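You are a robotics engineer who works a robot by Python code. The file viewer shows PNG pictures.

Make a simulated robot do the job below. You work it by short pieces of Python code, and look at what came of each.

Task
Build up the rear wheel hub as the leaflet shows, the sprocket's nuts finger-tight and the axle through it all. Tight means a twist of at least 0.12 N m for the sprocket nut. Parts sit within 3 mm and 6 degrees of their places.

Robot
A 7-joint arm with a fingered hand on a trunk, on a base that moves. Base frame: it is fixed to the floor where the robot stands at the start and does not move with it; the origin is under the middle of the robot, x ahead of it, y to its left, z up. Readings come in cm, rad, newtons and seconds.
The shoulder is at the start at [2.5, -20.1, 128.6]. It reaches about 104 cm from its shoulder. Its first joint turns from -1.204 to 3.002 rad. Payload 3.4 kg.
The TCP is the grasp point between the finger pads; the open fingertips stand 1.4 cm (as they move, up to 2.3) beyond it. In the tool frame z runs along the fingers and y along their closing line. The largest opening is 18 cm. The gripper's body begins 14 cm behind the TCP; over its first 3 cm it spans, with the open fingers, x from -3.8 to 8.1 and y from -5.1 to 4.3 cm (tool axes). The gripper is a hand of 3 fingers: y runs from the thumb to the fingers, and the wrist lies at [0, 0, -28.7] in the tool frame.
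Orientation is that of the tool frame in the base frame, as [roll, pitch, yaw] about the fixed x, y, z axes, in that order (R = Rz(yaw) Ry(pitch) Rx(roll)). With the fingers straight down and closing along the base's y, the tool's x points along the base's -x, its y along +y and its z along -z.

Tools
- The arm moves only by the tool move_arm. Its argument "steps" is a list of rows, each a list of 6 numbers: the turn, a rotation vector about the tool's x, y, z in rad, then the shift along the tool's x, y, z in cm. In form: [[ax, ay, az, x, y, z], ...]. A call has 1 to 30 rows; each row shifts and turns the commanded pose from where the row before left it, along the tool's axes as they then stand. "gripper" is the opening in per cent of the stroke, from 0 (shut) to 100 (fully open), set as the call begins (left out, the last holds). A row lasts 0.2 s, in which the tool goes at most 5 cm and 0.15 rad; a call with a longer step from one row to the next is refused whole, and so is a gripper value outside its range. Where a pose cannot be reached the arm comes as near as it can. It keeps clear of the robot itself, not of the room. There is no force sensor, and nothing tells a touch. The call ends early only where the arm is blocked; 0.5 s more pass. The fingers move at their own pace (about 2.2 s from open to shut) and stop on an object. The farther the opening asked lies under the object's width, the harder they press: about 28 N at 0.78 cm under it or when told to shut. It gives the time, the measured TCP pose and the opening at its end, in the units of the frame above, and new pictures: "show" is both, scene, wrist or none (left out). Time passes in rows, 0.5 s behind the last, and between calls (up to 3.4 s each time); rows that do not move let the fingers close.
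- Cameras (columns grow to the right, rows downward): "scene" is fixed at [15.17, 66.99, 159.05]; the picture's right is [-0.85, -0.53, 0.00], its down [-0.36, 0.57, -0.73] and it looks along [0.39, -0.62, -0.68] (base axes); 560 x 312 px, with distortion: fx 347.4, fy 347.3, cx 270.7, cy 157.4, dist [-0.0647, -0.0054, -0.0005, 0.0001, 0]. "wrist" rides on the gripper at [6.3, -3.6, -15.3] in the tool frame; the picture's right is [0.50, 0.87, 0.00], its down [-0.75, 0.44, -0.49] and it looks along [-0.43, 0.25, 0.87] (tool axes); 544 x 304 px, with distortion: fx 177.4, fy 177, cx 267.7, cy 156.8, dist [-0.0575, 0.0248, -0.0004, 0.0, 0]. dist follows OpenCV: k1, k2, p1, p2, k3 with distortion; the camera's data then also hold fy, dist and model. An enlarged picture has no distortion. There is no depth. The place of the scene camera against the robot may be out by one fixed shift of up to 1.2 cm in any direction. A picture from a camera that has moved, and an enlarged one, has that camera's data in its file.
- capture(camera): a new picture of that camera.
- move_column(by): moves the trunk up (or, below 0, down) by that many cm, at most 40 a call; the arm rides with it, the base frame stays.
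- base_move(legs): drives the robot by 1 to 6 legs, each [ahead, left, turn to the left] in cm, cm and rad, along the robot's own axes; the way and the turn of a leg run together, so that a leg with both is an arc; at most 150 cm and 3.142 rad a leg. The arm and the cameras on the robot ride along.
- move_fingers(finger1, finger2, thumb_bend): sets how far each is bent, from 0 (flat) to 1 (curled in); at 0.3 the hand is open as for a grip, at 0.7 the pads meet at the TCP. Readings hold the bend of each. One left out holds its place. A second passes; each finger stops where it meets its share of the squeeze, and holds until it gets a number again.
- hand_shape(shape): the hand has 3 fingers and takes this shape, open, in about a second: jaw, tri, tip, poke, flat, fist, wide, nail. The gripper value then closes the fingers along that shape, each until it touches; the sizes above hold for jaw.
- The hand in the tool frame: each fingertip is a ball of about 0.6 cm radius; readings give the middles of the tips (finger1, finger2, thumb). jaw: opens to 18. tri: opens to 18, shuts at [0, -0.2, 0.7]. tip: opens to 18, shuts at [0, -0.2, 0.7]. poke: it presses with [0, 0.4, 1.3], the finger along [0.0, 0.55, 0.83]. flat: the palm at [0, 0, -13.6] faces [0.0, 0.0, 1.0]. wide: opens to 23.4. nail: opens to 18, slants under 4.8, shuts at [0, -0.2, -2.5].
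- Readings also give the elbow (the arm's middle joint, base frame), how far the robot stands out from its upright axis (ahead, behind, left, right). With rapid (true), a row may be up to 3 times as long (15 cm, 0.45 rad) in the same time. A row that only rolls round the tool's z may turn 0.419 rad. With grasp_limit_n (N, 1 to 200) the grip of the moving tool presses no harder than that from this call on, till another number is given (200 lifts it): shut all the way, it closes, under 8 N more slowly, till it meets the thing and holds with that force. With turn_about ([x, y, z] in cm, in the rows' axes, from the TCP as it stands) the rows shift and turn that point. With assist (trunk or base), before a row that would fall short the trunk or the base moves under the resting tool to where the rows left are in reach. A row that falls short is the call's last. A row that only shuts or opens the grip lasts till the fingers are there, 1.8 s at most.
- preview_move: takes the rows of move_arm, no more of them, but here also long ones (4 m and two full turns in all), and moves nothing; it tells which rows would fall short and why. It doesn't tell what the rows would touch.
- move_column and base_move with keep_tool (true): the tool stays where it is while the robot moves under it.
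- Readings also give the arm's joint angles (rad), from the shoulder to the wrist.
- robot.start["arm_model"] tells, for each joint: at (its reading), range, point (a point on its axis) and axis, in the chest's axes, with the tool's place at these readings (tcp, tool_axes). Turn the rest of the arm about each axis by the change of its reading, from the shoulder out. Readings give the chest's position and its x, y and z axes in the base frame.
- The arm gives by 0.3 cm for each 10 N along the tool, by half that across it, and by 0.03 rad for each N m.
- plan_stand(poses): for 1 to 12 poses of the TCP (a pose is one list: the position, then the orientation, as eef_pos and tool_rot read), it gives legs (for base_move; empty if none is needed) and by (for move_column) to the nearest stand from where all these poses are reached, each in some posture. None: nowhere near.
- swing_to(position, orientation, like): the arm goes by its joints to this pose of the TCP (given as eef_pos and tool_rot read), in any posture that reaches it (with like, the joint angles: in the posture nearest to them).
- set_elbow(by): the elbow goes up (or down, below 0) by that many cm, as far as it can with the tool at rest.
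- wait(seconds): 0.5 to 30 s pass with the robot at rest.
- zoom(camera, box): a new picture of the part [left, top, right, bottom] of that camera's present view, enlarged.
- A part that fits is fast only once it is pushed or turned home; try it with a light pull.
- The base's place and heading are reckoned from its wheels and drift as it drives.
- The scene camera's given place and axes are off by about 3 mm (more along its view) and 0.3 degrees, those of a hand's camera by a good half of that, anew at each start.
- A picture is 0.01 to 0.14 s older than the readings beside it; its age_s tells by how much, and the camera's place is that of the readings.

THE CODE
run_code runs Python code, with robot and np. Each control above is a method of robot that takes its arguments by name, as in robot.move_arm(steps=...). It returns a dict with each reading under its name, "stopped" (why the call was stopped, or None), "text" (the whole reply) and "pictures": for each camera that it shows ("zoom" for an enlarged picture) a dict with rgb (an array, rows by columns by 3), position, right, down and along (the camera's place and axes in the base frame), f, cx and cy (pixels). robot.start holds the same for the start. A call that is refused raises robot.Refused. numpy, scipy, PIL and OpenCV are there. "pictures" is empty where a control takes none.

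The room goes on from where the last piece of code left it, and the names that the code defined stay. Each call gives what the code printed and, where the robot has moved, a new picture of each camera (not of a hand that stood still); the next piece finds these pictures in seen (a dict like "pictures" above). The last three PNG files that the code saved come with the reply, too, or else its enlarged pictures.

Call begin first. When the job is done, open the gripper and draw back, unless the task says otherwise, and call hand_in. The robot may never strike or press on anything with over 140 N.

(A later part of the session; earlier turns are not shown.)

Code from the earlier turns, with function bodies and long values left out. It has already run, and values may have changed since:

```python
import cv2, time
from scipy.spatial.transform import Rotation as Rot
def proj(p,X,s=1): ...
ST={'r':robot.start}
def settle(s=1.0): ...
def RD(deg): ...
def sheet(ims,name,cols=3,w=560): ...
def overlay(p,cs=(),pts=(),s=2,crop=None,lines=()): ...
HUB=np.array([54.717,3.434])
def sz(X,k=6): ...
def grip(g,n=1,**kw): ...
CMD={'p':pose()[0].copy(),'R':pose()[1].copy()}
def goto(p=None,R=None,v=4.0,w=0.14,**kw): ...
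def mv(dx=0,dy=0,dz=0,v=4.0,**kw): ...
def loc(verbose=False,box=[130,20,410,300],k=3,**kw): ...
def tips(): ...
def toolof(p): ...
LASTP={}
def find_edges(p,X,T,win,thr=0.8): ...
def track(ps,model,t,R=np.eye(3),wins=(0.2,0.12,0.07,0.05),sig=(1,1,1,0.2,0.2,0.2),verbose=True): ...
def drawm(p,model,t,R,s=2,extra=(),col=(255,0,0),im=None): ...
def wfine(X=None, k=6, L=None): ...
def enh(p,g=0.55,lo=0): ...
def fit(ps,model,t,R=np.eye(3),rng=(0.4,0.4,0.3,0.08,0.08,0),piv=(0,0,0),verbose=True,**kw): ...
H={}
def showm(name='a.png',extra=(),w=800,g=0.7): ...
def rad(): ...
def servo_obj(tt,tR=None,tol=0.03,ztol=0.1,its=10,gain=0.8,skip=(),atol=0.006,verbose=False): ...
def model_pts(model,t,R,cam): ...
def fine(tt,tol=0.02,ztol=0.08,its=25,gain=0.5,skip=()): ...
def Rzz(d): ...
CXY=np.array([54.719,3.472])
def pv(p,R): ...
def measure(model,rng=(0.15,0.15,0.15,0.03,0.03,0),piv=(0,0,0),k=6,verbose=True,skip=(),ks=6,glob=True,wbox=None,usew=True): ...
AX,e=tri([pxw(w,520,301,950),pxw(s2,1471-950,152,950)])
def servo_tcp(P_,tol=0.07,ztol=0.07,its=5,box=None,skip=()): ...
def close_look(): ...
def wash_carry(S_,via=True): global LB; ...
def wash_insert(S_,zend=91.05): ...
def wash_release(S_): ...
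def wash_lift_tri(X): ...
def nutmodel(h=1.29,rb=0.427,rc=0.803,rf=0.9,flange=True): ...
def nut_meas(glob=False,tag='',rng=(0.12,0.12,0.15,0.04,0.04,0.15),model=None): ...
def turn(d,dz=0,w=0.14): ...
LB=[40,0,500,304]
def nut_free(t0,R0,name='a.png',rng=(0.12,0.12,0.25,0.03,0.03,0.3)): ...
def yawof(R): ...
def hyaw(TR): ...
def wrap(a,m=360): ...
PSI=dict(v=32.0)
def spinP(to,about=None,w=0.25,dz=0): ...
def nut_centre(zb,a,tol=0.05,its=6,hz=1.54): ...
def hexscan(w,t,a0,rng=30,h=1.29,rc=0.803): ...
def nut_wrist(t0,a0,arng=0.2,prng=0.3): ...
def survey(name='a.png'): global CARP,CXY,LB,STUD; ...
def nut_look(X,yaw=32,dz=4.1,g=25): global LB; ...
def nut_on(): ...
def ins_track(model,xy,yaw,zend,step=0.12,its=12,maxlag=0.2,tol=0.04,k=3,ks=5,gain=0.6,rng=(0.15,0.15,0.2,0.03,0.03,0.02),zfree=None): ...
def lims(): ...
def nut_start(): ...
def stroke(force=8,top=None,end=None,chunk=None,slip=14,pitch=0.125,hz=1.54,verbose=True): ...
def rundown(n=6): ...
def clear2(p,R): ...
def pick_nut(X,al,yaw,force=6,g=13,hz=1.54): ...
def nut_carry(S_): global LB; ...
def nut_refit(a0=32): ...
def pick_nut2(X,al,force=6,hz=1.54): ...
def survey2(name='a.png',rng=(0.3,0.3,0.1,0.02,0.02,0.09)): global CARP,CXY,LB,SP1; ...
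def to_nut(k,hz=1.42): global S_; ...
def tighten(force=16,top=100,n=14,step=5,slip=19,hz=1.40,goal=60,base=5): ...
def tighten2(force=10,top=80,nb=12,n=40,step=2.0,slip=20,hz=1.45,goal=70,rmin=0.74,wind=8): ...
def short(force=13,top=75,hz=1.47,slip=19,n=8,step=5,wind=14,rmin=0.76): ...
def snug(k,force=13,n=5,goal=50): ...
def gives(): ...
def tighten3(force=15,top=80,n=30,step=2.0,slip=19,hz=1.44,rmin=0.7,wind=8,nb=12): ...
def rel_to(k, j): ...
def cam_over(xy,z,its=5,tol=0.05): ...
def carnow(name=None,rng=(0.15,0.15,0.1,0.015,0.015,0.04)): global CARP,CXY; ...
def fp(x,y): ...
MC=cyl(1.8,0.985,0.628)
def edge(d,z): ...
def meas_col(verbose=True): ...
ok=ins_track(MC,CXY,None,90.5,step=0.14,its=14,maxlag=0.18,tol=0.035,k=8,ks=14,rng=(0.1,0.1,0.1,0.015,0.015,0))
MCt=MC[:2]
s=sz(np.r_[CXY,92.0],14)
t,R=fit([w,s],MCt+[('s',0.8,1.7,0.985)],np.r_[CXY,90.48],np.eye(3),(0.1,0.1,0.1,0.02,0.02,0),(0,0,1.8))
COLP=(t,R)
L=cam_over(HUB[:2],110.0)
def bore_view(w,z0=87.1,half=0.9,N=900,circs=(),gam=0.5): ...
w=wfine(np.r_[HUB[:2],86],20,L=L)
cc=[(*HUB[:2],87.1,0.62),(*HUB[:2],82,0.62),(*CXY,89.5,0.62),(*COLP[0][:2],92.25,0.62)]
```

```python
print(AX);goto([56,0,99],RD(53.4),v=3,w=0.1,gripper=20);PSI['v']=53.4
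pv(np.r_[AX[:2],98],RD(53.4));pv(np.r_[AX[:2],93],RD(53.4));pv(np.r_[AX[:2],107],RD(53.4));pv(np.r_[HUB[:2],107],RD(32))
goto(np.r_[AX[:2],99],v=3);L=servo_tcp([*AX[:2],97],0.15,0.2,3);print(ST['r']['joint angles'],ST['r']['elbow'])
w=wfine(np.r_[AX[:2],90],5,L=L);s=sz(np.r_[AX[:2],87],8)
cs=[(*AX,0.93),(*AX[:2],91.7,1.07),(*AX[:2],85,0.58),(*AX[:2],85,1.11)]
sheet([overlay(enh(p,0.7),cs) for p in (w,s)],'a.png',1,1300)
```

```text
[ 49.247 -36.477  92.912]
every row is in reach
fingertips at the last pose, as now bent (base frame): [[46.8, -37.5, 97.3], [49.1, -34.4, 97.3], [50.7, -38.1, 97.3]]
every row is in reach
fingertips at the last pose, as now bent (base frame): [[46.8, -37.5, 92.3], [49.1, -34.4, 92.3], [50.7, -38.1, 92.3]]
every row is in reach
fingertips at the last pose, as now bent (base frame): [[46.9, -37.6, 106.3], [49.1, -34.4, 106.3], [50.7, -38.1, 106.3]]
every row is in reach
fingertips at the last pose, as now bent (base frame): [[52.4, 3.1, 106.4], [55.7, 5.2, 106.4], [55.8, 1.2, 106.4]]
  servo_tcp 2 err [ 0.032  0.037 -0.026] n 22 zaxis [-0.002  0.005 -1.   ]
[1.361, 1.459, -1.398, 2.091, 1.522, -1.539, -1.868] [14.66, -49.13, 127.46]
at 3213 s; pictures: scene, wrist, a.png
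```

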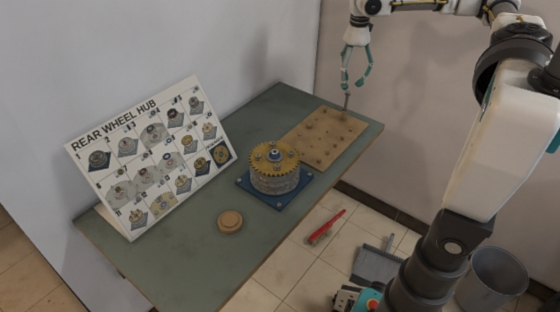

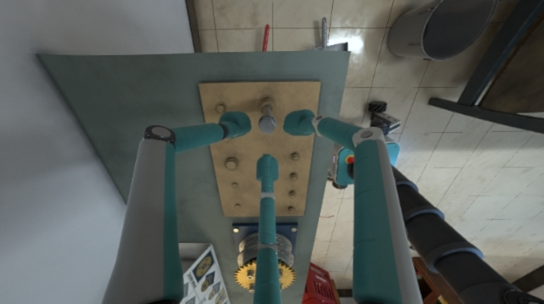

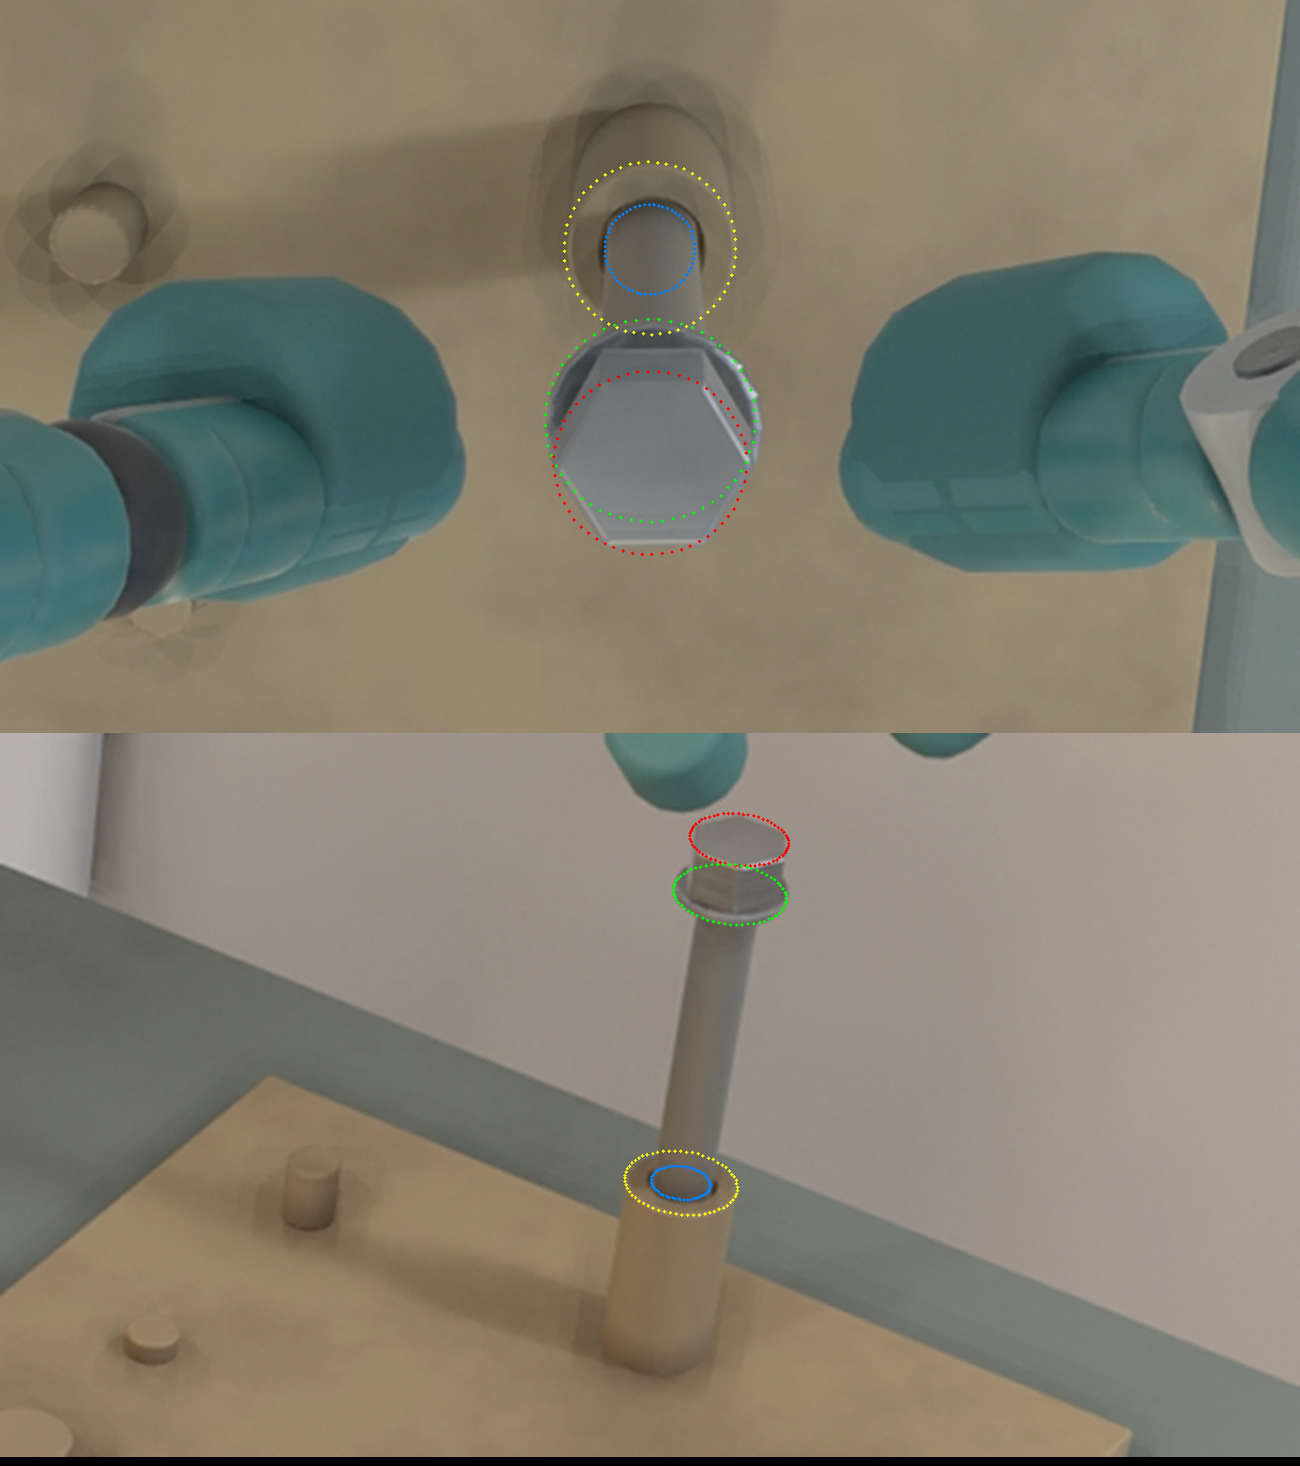

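```python
def axmodel(rc=0.95,rf=1.09,zf=-1.1,rs=0.58,z0=-7.6,z1=-2.0,tip=None,flange=True):
    V=[np.array([rc*np.cos(a),rc*np.sin(a),0]) for a in np.radians(60*np.arange(7))]
    m=[('l',V[i],V[i+1]) for i in range(6)]+([('c',zf,rf,'near',60)] if flange else [])+[('s',z0,z1,rs)]
    if tip: m.append(('c',tip[0],tip[1],'near',48))
    return m
L=servo_tcp([*AX[:2],94.9],0.1,0.15,3)
w=wfine(np.r_[AX[:2],91],7,L=L);s=sz(np.r_[AX[:2],88.5],12)
def score(ps,m,t,R,win=0.06):
    out=[]
    for p in ps:
        P,T=model_pts(m,t,R,p);e,nn,ok,ppc=find_edges(p,P@R.T+t,T@R.T,win);r=((proj(p,P[ok]@R.T+t)-e[ok])*nn[ok]).sum(1)/ppc;out.append(r)
    return out
for rc in (0.92,0.95,0.98):
  for rs in (0.56,0.58,0.60):
    m=axmodel(rc=rc,rs=rs,flange=False);t,R=track([w,s],m,AX,Rzz(53.4),wins=(0.1,0.06,0.04),sig=(0.2,0.2,0.2,0.02,0.02,0.1),verbose=False)
    r=score([w,s],m,t,R);print(rc,rs,t,R[:2,2],'%.1f'%yawof(R),[(len(x),int((abs(x)<0.012).sum())) for x in r])
m=axmodel();t,R=track([w,s],m,AX,Rzz(53.4),wins=(0.1,0.06,0.04),sig=(0.2,0.2,0.2,0.02,0.02,0.1))
sheet([drawm(enh(p,0.7),m,t,R) for p in (w,s)],'a.png',1,1300)
```

```text
  servo_tcp 2 err [-0.041  0.03  -0.05 ] n 17 zaxis [-0.003  0.006 -1.   ]
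0.92 0.56 [ 49.219 -36.51   92.877] [-0.006  0.   ] 53.3 [(127, 69), (111, 38)]
0.92 0.58 [ 49.244 -36.503  92.87 ] [ 0.002 -0.002] 53.1 [(126, 73), (111, 95)]
0.92 0.6 [ 49.25  -36.502  92.87 ] [ 0.003 -0.009] 53.4 [(124, 76), (105, 47)]
0.95 0.56 [ 49.214 -36.485  92.871] [-0.007  0.004] 52.8 [(128, 71), (112, 42)]
0.95 0.58 [ 49.226 -36.486  92.868] [-0.001  0.001] 53.0 [(130, 73), (113, 87)]
0.95 0.6 [ 49.217 -36.488  92.879] [-0.003 -0.008] 53.0 [(127, 85), (114, 32)]
0.98 0.56 [ 49.223 -36.457  92.854] [-0.005  0.009] 53.3 [(128, 72), (112, 46)]
0.98 0.58 [ 49.225 -36.458  92.855] [-0.001  0.007] 53.3 [(130, 70), (113, 94)]
0.98 0.6 [ 49.225 -36.459  92.862] [-0.001 -0.003] 53.2 [(126, 89), (112, 39)]
track t [ 49.225 -36.495  92.903] axis [-0.001 -0.002  1.   ] tilt 0.1 yaw 52.7 [(151, 124), (127, 113)]
at 3217 s; pictures: scene, wrist, a.png
```

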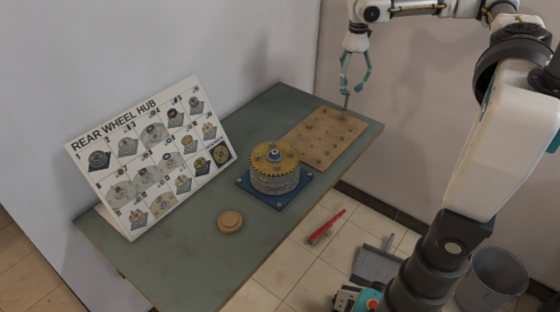

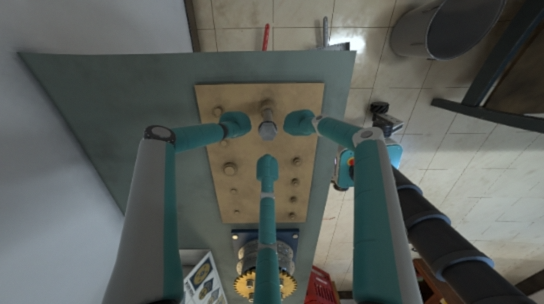

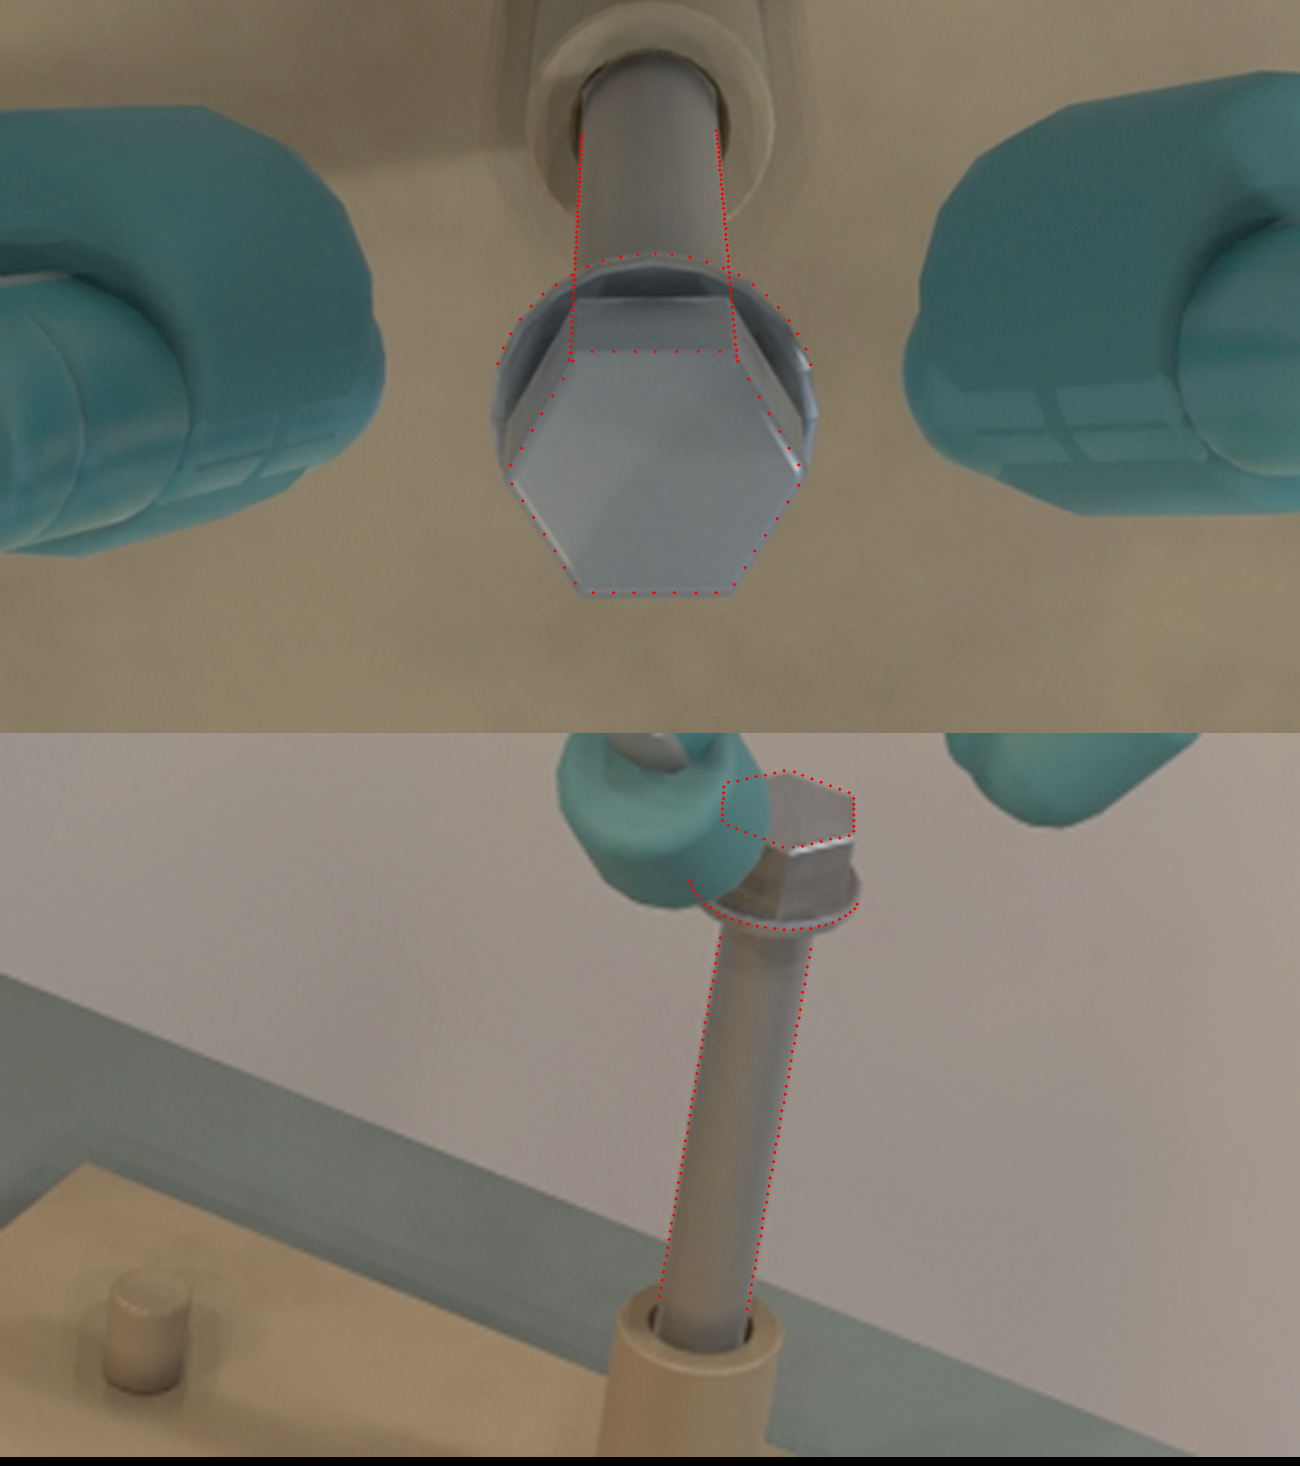

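```python
MA=axmodel(rc=0.96,rs=0.585);AT,AR=t.copy(),R.copy();grip(14);settle(0.8);spinP(52.9,w=0.05)
def ax_centre(hz,tol=0.04,its=8,ztol=0.06):
    global AT,AR
    for i in range(its):
        settle(0.6);L=loc(box=LB);w=wfine(AT-[0,0,2],7,L=L);tp,TR=toolof(L)
        t,R=track([w],MA,AT,AR,wins=(0.12,0.06,0.04),sig=(0.15,0.15,1e-4,1e-3,1e-3,0.03),verbose=False)
        e=t+[0,0,hz-0.72]-(tp+TR[:,2]*0.72)
        if (np.hypot(*e[:2])<tol and abs(e[2])<ztol) or i==its-1: break
        mv(*(0.8*e),v=0.5)
    print('  centre',i,e,t,'%.1f'%yawof(R),'hand %.1f'%hyaw(TR),L.get('nloc'),TR[:,2]);LASTP.update(L=L,w=w);return t,R,tp,TR
ax_centre(1.7,0.08,4,0.15);mv(dz=-1.35,v=0.5);t,R,tp,TR=ax_centre(0.27)
H.update(t=TR.T@(t-tp),R=TR.T@R,cen=(0,0,-3.5));print(H['t'])
grip(0,grasp_limit_n=5);settle(1.2);print(rad(),tips()[:,2]);grip(0,grasp_limit_n=7.5);settle(1.0);print(rad(),tips()[:,2])
t,R=measure(MA,rng=(0.15,0.15,0.1,0.02,0.02,0.08),k=6,ks=10,glob=False);print(H['t']);showm()
```

```text
centre 1 [-0.052  0.035 -0.112] [ 49.206 -36.461  92.903] 52.4 hand 52.5 16 [-0.003  0.006 -1.   ]
  centre 6 [ 0.01   0.007 -0.048] [ 49.232 -36.521  92.903] 52.8 hand 52.5 16 [-0.004  0.008 -1.   ]
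[-0.013 -0.     0.318]
[1.31 1.3  1.18] [0.75 0.69 0.69]
[1.31 1.29 1.18] [0.75 0.79 0.69]
track t [ 49.147 -36.524  92.894] axis [-0.013  0.005  1.   ] tilt 0.8 yaw 52.6 [(91, 86), (104, 91)]
[0.038 0.067 0.288]
at 3233 s; pictures: scene, wrist, a.png
```

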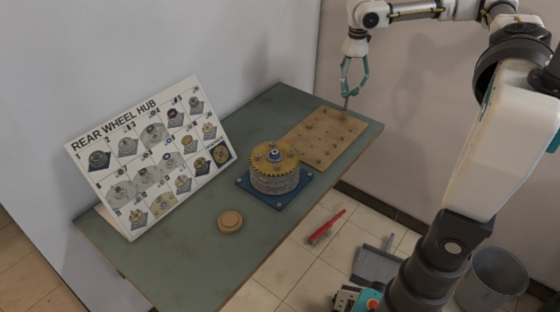

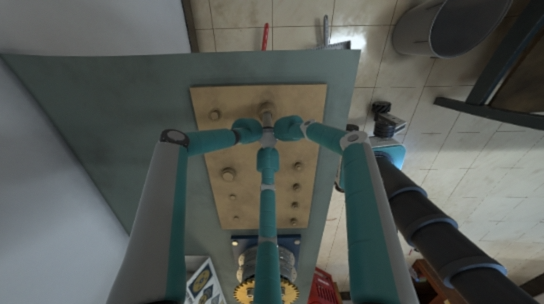

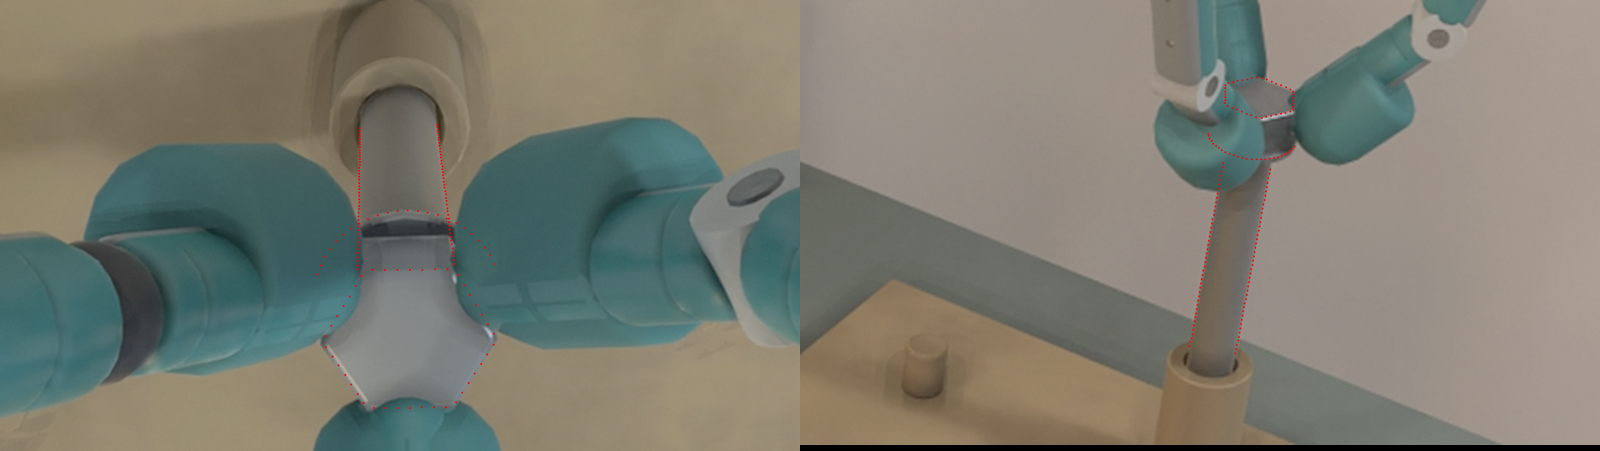

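```python
mv(0.04,0.02,1.5,v=0.3);settle(0.6)
MA=axmodel(rc=0.96,rs=0.585,z0=-7.6,z1=-2.4)
for i in range(3):
    t,R=measure(MA,rng=(0.15,0.15,0.15,0.02,0.02,0.08),k=6,ks=10,glob=False);print(H['t'],rad(),tips()[:,2]);settle(6)
t,R=measure(MA,rng=(0.15,0.15,0.15,0.02,0.02,0.08),k=6,ks=10,glob=False);print(H['t'],rad(),tips()[:,2]);showm()
```

```text
track t [ 49.23  -36.478  94.392] axis [-0.006 -0.     1.   ] tilt 0.4 yaw 52.2 [(90, 80), (102, 91)]
[0.026 0.075 0.287] [1.31 1.29 1.18] [0.75 0.79 0.69]
track t [ 49.278 -36.413  94.311] axis [0.008 0.004 1.   ] tilt 0.5 yaw 52.7 [(89, 79), (99, 92)]
[-0.023  0.044  0.377] [1.25 1.25 1.18] [0.77 0.74 0.69]
track t [ 49.27  -36.413  94.305] axis [0.006 0.004 1.   ] tilt 0.4 yaw 52.0 [(90, 83), (98, 92)]
[-0.017  0.049  0.394] [1.32 1.25 1.18] [0.68 0.74 0.69]
track t [ 49.246 -36.413  94.307] axis [-0.003  0.002  1.   ] tilt 0.2 yaw 52.5 [(91, 82), (101, 94)]
[-0.003  0.054  0.398] [1.26 1.25 1.18] [0.73 0.74 0.69]
at 3253 s; pictures: scene, wrist, a.png
```

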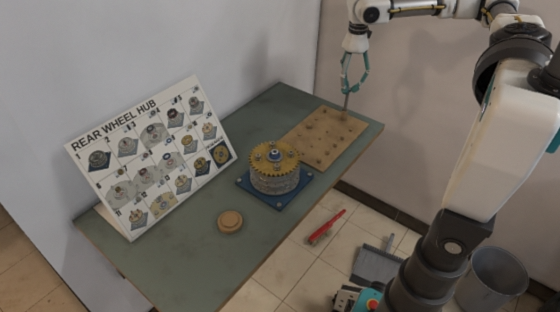

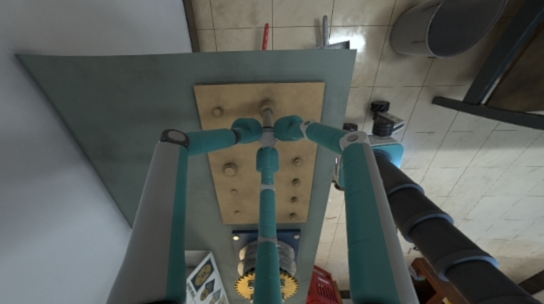

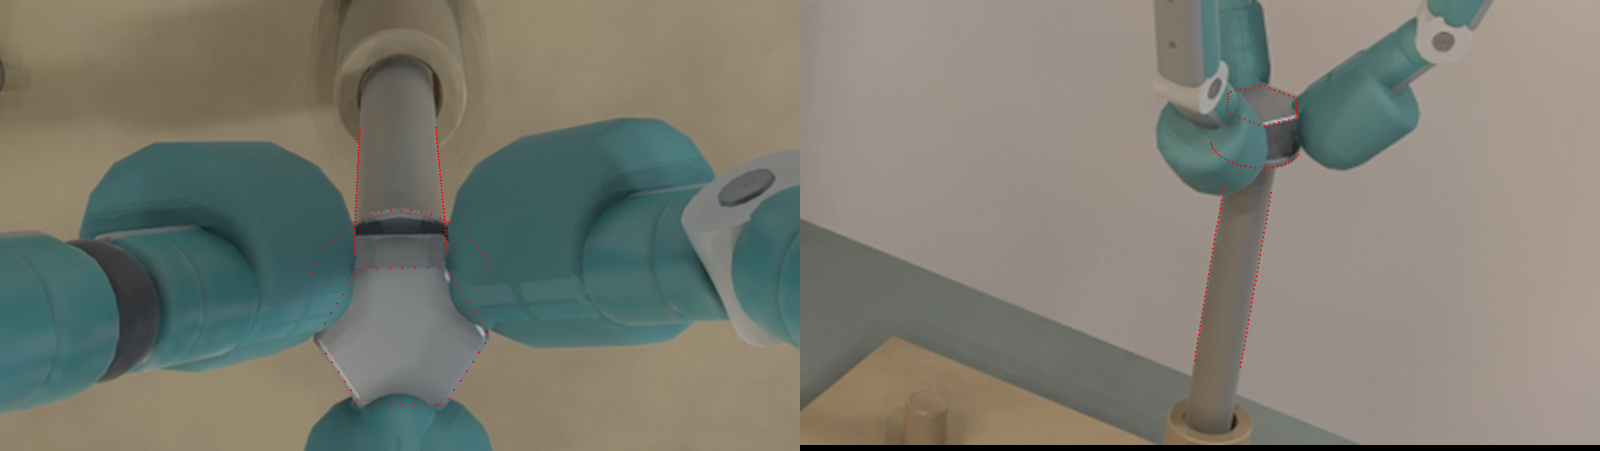

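```python
def ma(): 
    t,R=measure(MA,rng=(0.15,0.15,0.15,0.02,0.02,0.08),k=6,ks=10,glob=False,verbose=False);print('t',t,'ax',R[:2,2],'Ht',H['t'],rad(),tips()[:,2]);return t,R
for j in range(2):
    for i in range(2): mv(dz=1.2,v=1.2);mv(dz=-1.2,v=1.2)
    settle(0.6);ma()
settle(25);ma();showm()
```

```text
t [ 49.216 -36.406  94.385] ax [0.    0.007] Ht [-0.012  0.063  0.386] [1.29 1.25 1.18] [0.66 0.74 0.69]
t [ 49.097 -36.314  94.315] ax [-0.008  0.007] Ht [-0.009  0.064  0.392] [1.26 1.33 1.18] [0.77 0.73 0.69]
t [ 49.06  -36.277  94.329] ax [-0.013  0.011] Ht [-0.021  0.115  0.385] [1.29 1.33 1.06] [0.65 0.73 0.73]
at 3286 s; pictures: scene, wrist, a.png
```

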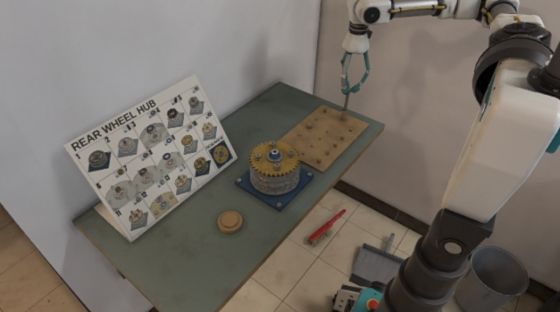

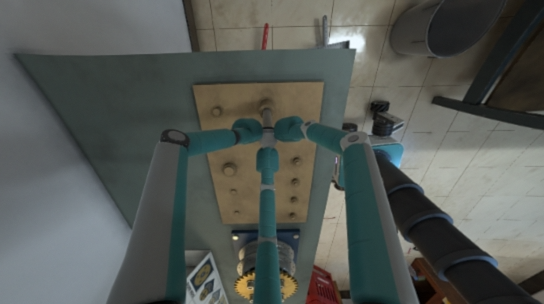

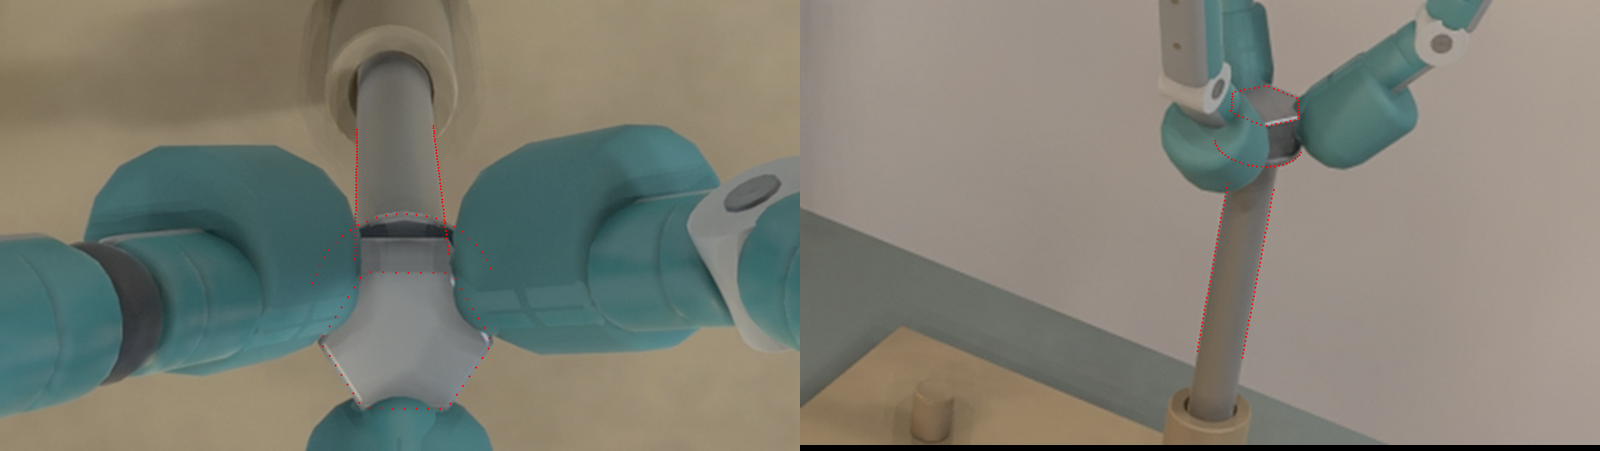

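```python
HO=np.array([49.21,-36.45])
t,R=ma()
for zt in (94.5,95.3,96.2):
    mv(*(0.8*(HO-t[:2])),zt-t[2],v=0.3);settle(0.8);t,R=ma()
mv(*(0.8*(HO-t[:2])),0,v=0.3);settle(8);t,R=ma();showm()
```

```text
t [ 49.059 -36.276  94.329] ax [-0.014  0.011] Ht [-0.023  0.116  0.384] [1.29 1.33 1.06] [0.65 0.73 0.73]
t [ 49.188 -36.393  94.534] ax [-0.007  0.016] Ht [-0.029  0.115  0.415] [1.29 1.33 1.23] [0.65 0.73 0.75]
t [ 49.227 -36.575  95.236] ax [-0.005 -0.003] Ht [-0.008  0.084  0.394] [1.29 1.33 1.21] [0.65 0.73 0.77]
t [ 49.287 -36.497  96.19 ] ax [0.    0.003] Ht [-0.016  0.084  0.39 ] [1.29 1.33 1.21] [0.65 0.73 0.77]
t [ 49.237 -36.496  96.252] ax [ 0.    -0.008] Ht [-0.024  0.037  0.397] [1.25 1.33 1.21] [0.76 0.73 0.77]
at 3300 s; pictures: scene, wrist, a.png
```

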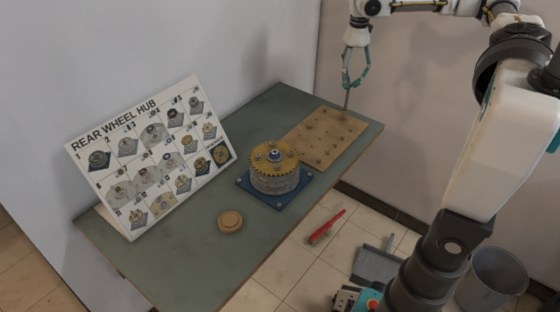

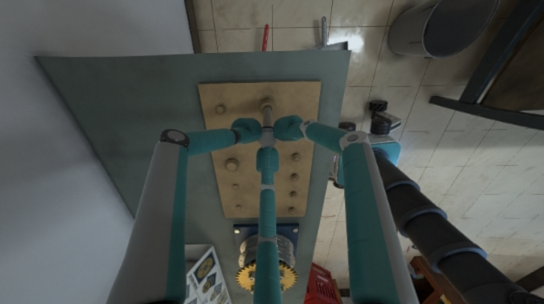

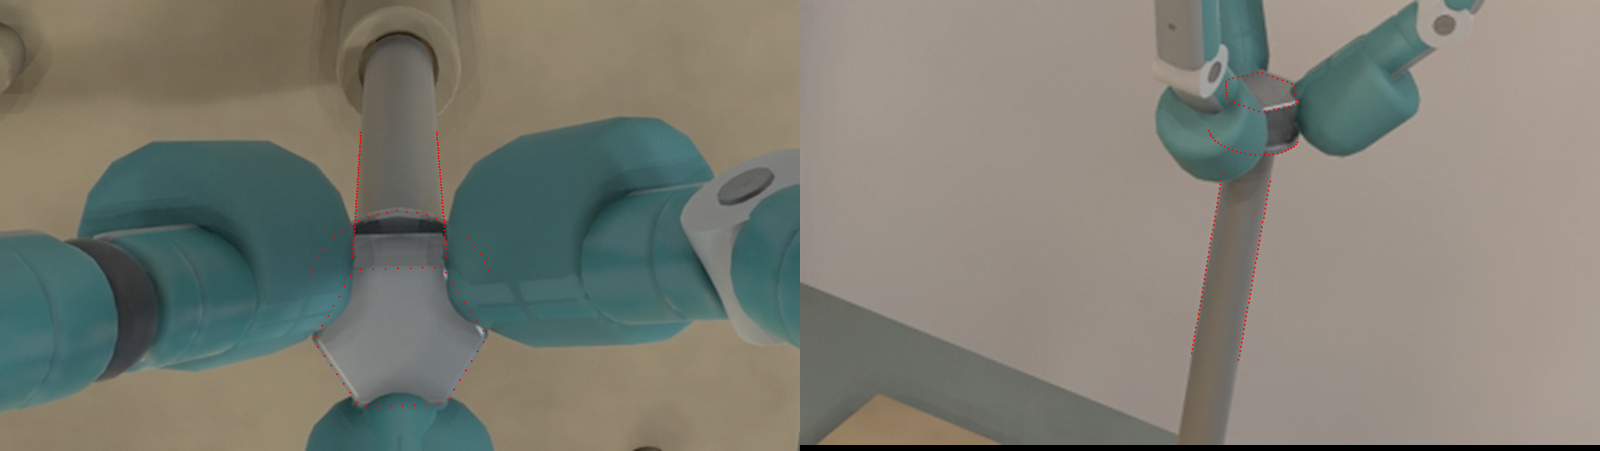

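```python
mv(dz=2.2,v=0.3);settle(1.0);H['cen']=(0,0,-6);MA=axmodel(rc=0.96,rs=0.585,z0=-11.0,z1=-2.4)
t,R=measure(MA,rng=(0.15,0.15,0.15,0.03,0.03,0.08),k=5,ks=7,glob=True);print(H['t'],rad())
s2=sz(t-R[:,2]*11.8,20);w2=wfine(t-R[:,2]*11.8,16,L=H['L'])
cs=[(*(t-R[:,2]*12.0),0.585),(*(t-R[:,2]*11.5),0.585)]
sheet([drawm(enh(p,0.7),MA,t,R) for p in (H['w'],H['s'])]+[overlay(enh(p,0.7),cs) for p in (w2,s2)],'a.png',2,900)
```

```text
track t [ 49.264 -36.413  98.397] axis [ 0.002 -0.009  1.   ] tilt 0.6 yaw 57.1 [(140, 120), (153, 144)]
[-0.031  0.03   0.418] [1.25 1.2  1.21]
at 3303 s; pictures: scene, wrist, a.png
```

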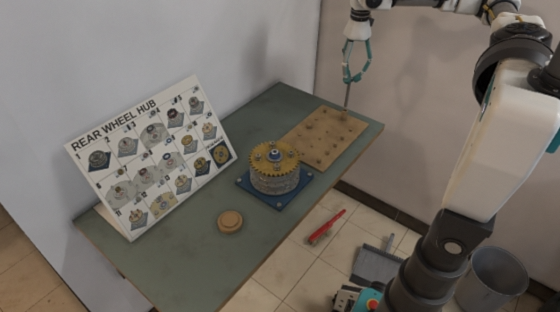

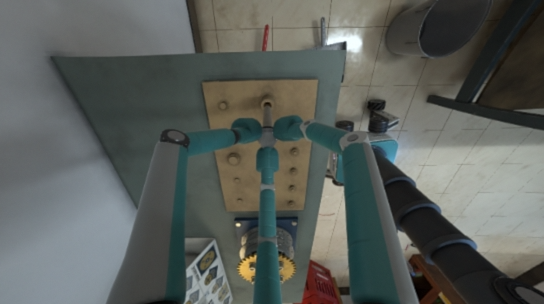

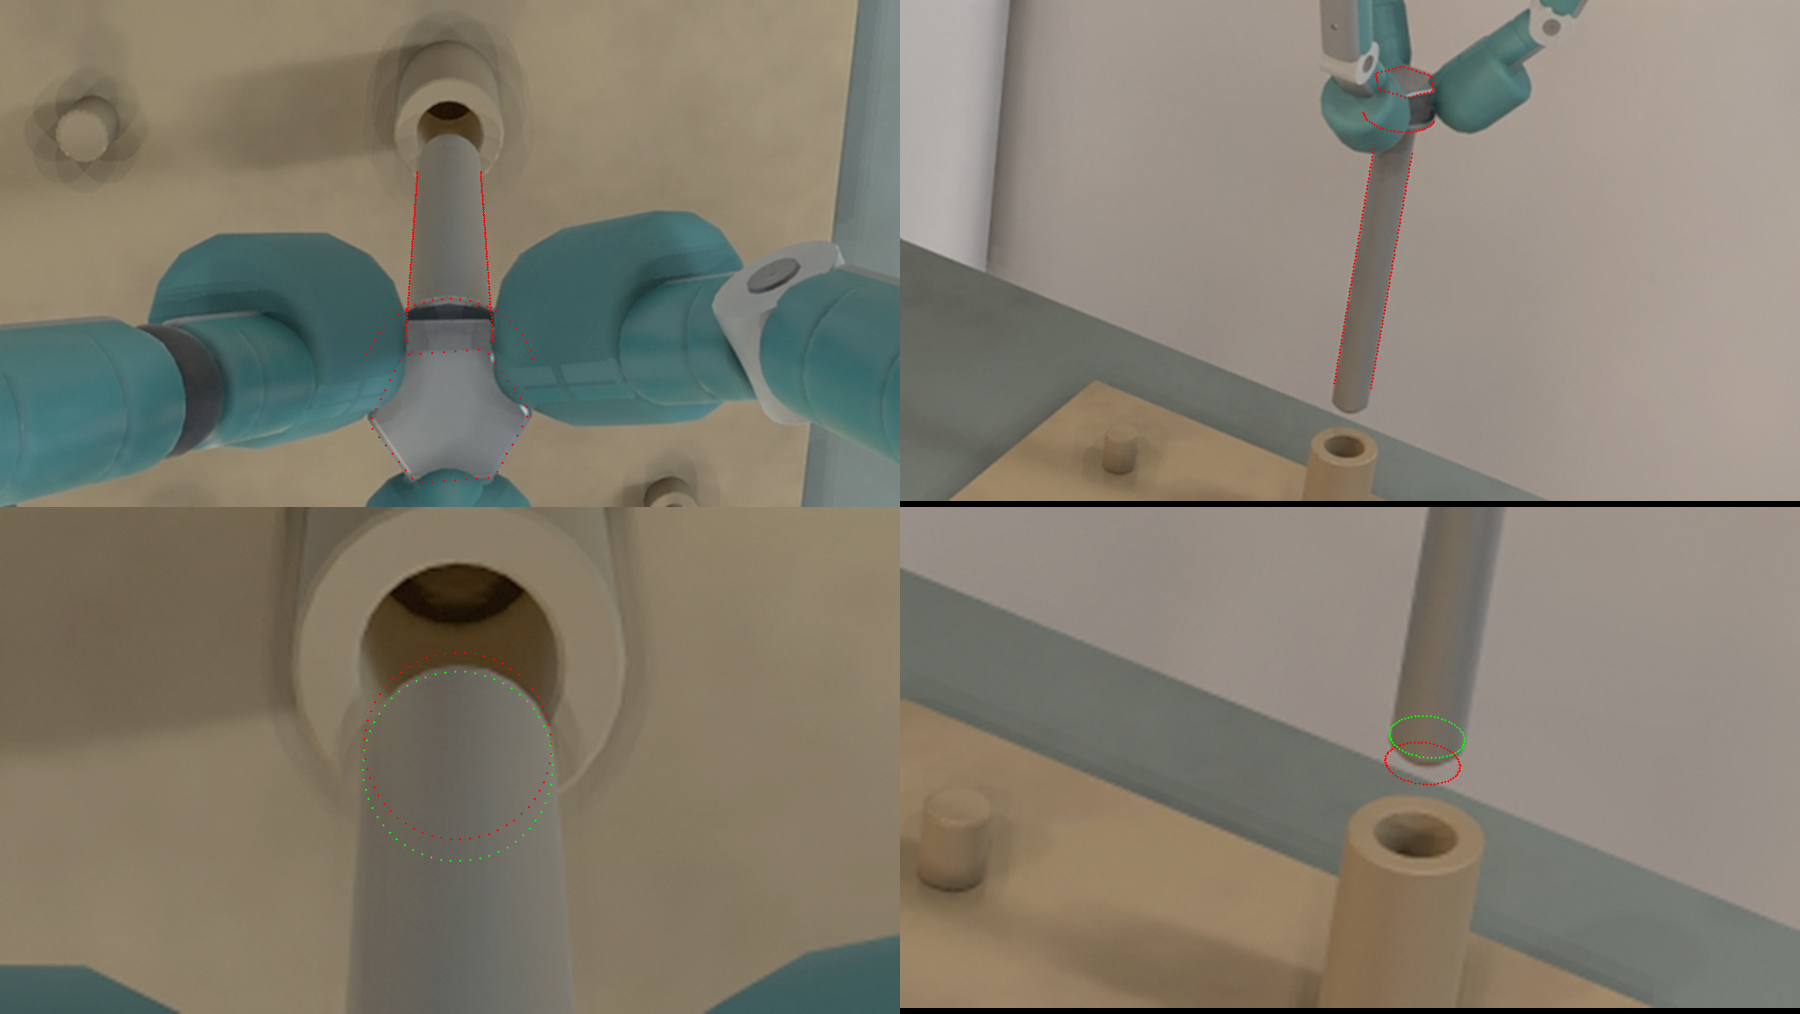

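```python
tp,TR=toolof(H['L']);H['R']=TR.T@(Rzz(52.5-yawof(R))@R)
MA=axmodel(rc=0.96,rs=0.585,z0=-11.3,z1=-2.4,tip=(-11.63,0.585))
def ma(verbose=True,rng=(0.15,0.15,0.15,0.02,0.02,0.03)):
    t,R=measure(MA,rng=rng,k=6,ks=6,glob=False,verbose=False);T=t-12*R[:,2]
    if verbose: print('head',t,'tip',T,'ax',R[:2,2],'Ht',H['t'],rad())
    return t,R
ma();mv(dz=106.2-CMD['p'][2],v=0.7);settle(0.5)
goto([HUB[0]+0.2,HUB[1]+0.2,106.2],RD(32),v=1.0,w=0.03);PSI['v']=32;settle(1.2)
t,R=measure(MA,rng=(0.2,0.2,0.15,0.03,0.03,0.0),k=6,ks=6,glob=True);t,R=ma();print(H['L'].get('nloc'));showm()
```

```text
head [ 49.271 -36.386  98.399] tip [ 49.249 -36.308  86.4  ] ax [ 0.002 -0.006] Ht [-0.057  0.04   0.415] [1.25 1.2  1.21]
track t [ 54.865   3.506 106.064] axis [ 0.018 -0.011  1.   ] tilt 1.2 yaw 31.9 [(161, 146), (171, 108)]
head [ 54.865   3.507 106.073] tip [54.638  3.645 94.076] ax [ 0.019 -0.012] Ht [-0.065  0.048  0.439] [1.29 1.29 1.21]
41
at 3316 s; pictures: scene, wrist, a.png
```

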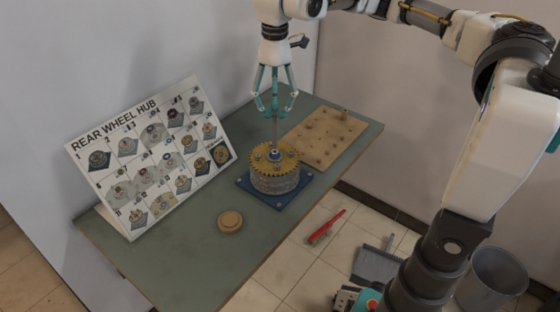

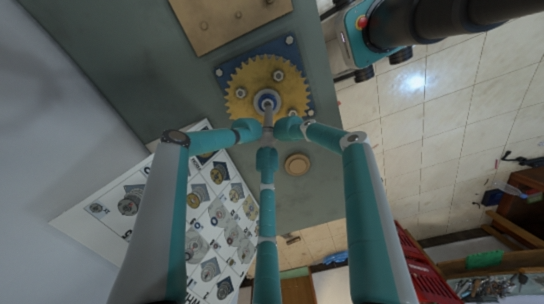

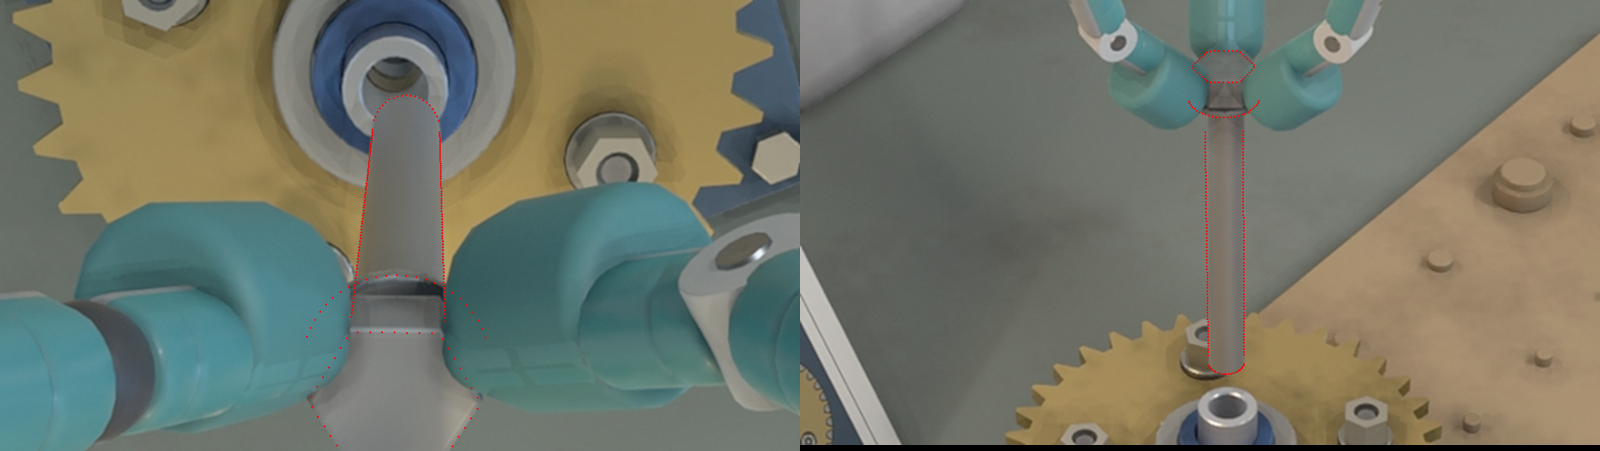

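```python
BO=np.array([54.735,3.415])
def ax_step(ztip,gain=0.8,rg=0.7):
    t,R=ma();T=t-11.8*R[:,2];e=np.r_[BO,ztip]-T;tilt=np.hypot(*R[:2,2]);tp=toolof(H['L'])[0]
    rv=np.cross(R[:,2],[0,0,1])*(rg if tilt>0.004 else 0);D=Rot.from_rotvec(rv).as_matrix()
    return t,R,T,e,tilt,D,tp
for i in range(12):
    zt=93.3 if i<2 else 92.75
    t,R,T,e,tilt,D,tp=ax_step(zt)
    if i>=2 and np.hypot(*e[:2])<0.04 and abs(e[2])<0.12 and tilt<0.008: print('ok');break
    dT=D@(T-tp)-(T-tp)
    goto(CMD['p']+(0.8 if np.linalg.norm(e)<0.3 else 1)*e-dT,D@CMD['R'],v=0.3,w=0.01);settle(0.9)
print(e,tilt)
s2=sz(np.r_[BO,92.6],20);w2=wfine(np.r_[BO,92.6],14,L=H['L'])
sheet([drawm(enh(p,0.7),MA,t,R,extra=[(*BO,92.295,0.628)]) for p in (H['w'],H['s'],w2,s2)],'a.png',2,900)
```

```text
head [ 54.865   3.507 106.071] tip [54.639  3.645 94.074] ax [ 0.019 -0.012] Ht [-0.065  0.049  0.441] [1.29 1.29 1.21]
head [ 54.843   3.375 105.074] tip [54.971  3.375 93.074] ax [-0.011 -0.   ] Ht [-0.027  0.082  0.425] [1.22 1.35 1.21]
head [ 54.666   3.47  105.039] tip [54.652  3.427 93.039] ax [0.001 0.004] Ht [-0.039  0.068  0.411] [1.22 1.25 1.21]
head [ 54.755   3.31  104.497] tip [54.742  3.281 92.497] ax [0.001 0.002] Ht [-0.035  0.069  0.403] [1.22 1.25 1.21]
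head [ 54.815   3.465 104.576] tip [54.703  3.419 92.576] ax [0.009 0.004] Ht [-0.062  0.072  0.433] [1.3  1.25 1.21]
head [ 54.833   3.405 104.525] tip [54.776  3.414 92.525] ax [ 0.005 -0.001] Ht [-0.062  0.07   0.448] [1.3  1.25 1.21]
head [ 54.736   3.386 104.432] tip [54.705  3.381 92.432] ax [0.003 0.   ] Ht [-0.033  0.064  0.482] [1.3  1.33 1.21]
head [ 54.669   3.535 104.594] tip [54.664  3.497 92.594] ax [0.    0.003] Ht [-0.017  0.077  0.473] [1.3  1.33 1.21]
head [ 54.662   3.437 104.544] tip [54.68   3.43  92.544] ax [-0.002  0.001] Ht [0.006 0.1   0.437] [1.3  1.33 1.21]
head [ 54.743   3.347 104.576] tip [54.874  3.417 92.577] ax [-0.011 -0.006] Ht [0.011 0.036 0.443] [1.3  1.26 1.21]
head [ 54.774   3.435 104.547] tip [54.759  3.456 92.547] ax [ 0.001 -0.002] Ht [-0.028  0.034  0.452] [1.3  1.26 1.21]
head [ 54.774   3.425 104.461] tip [54.753  3.385 92.461] ax [0.002 0.003] Ht [-0.05   0.048  0.429] [1.26 1.29 1.21]
ok
[-0.018  0.03   0.089] 0.0038422849720405093
at 3334 s; pictures: scene, wrist, a.png
```

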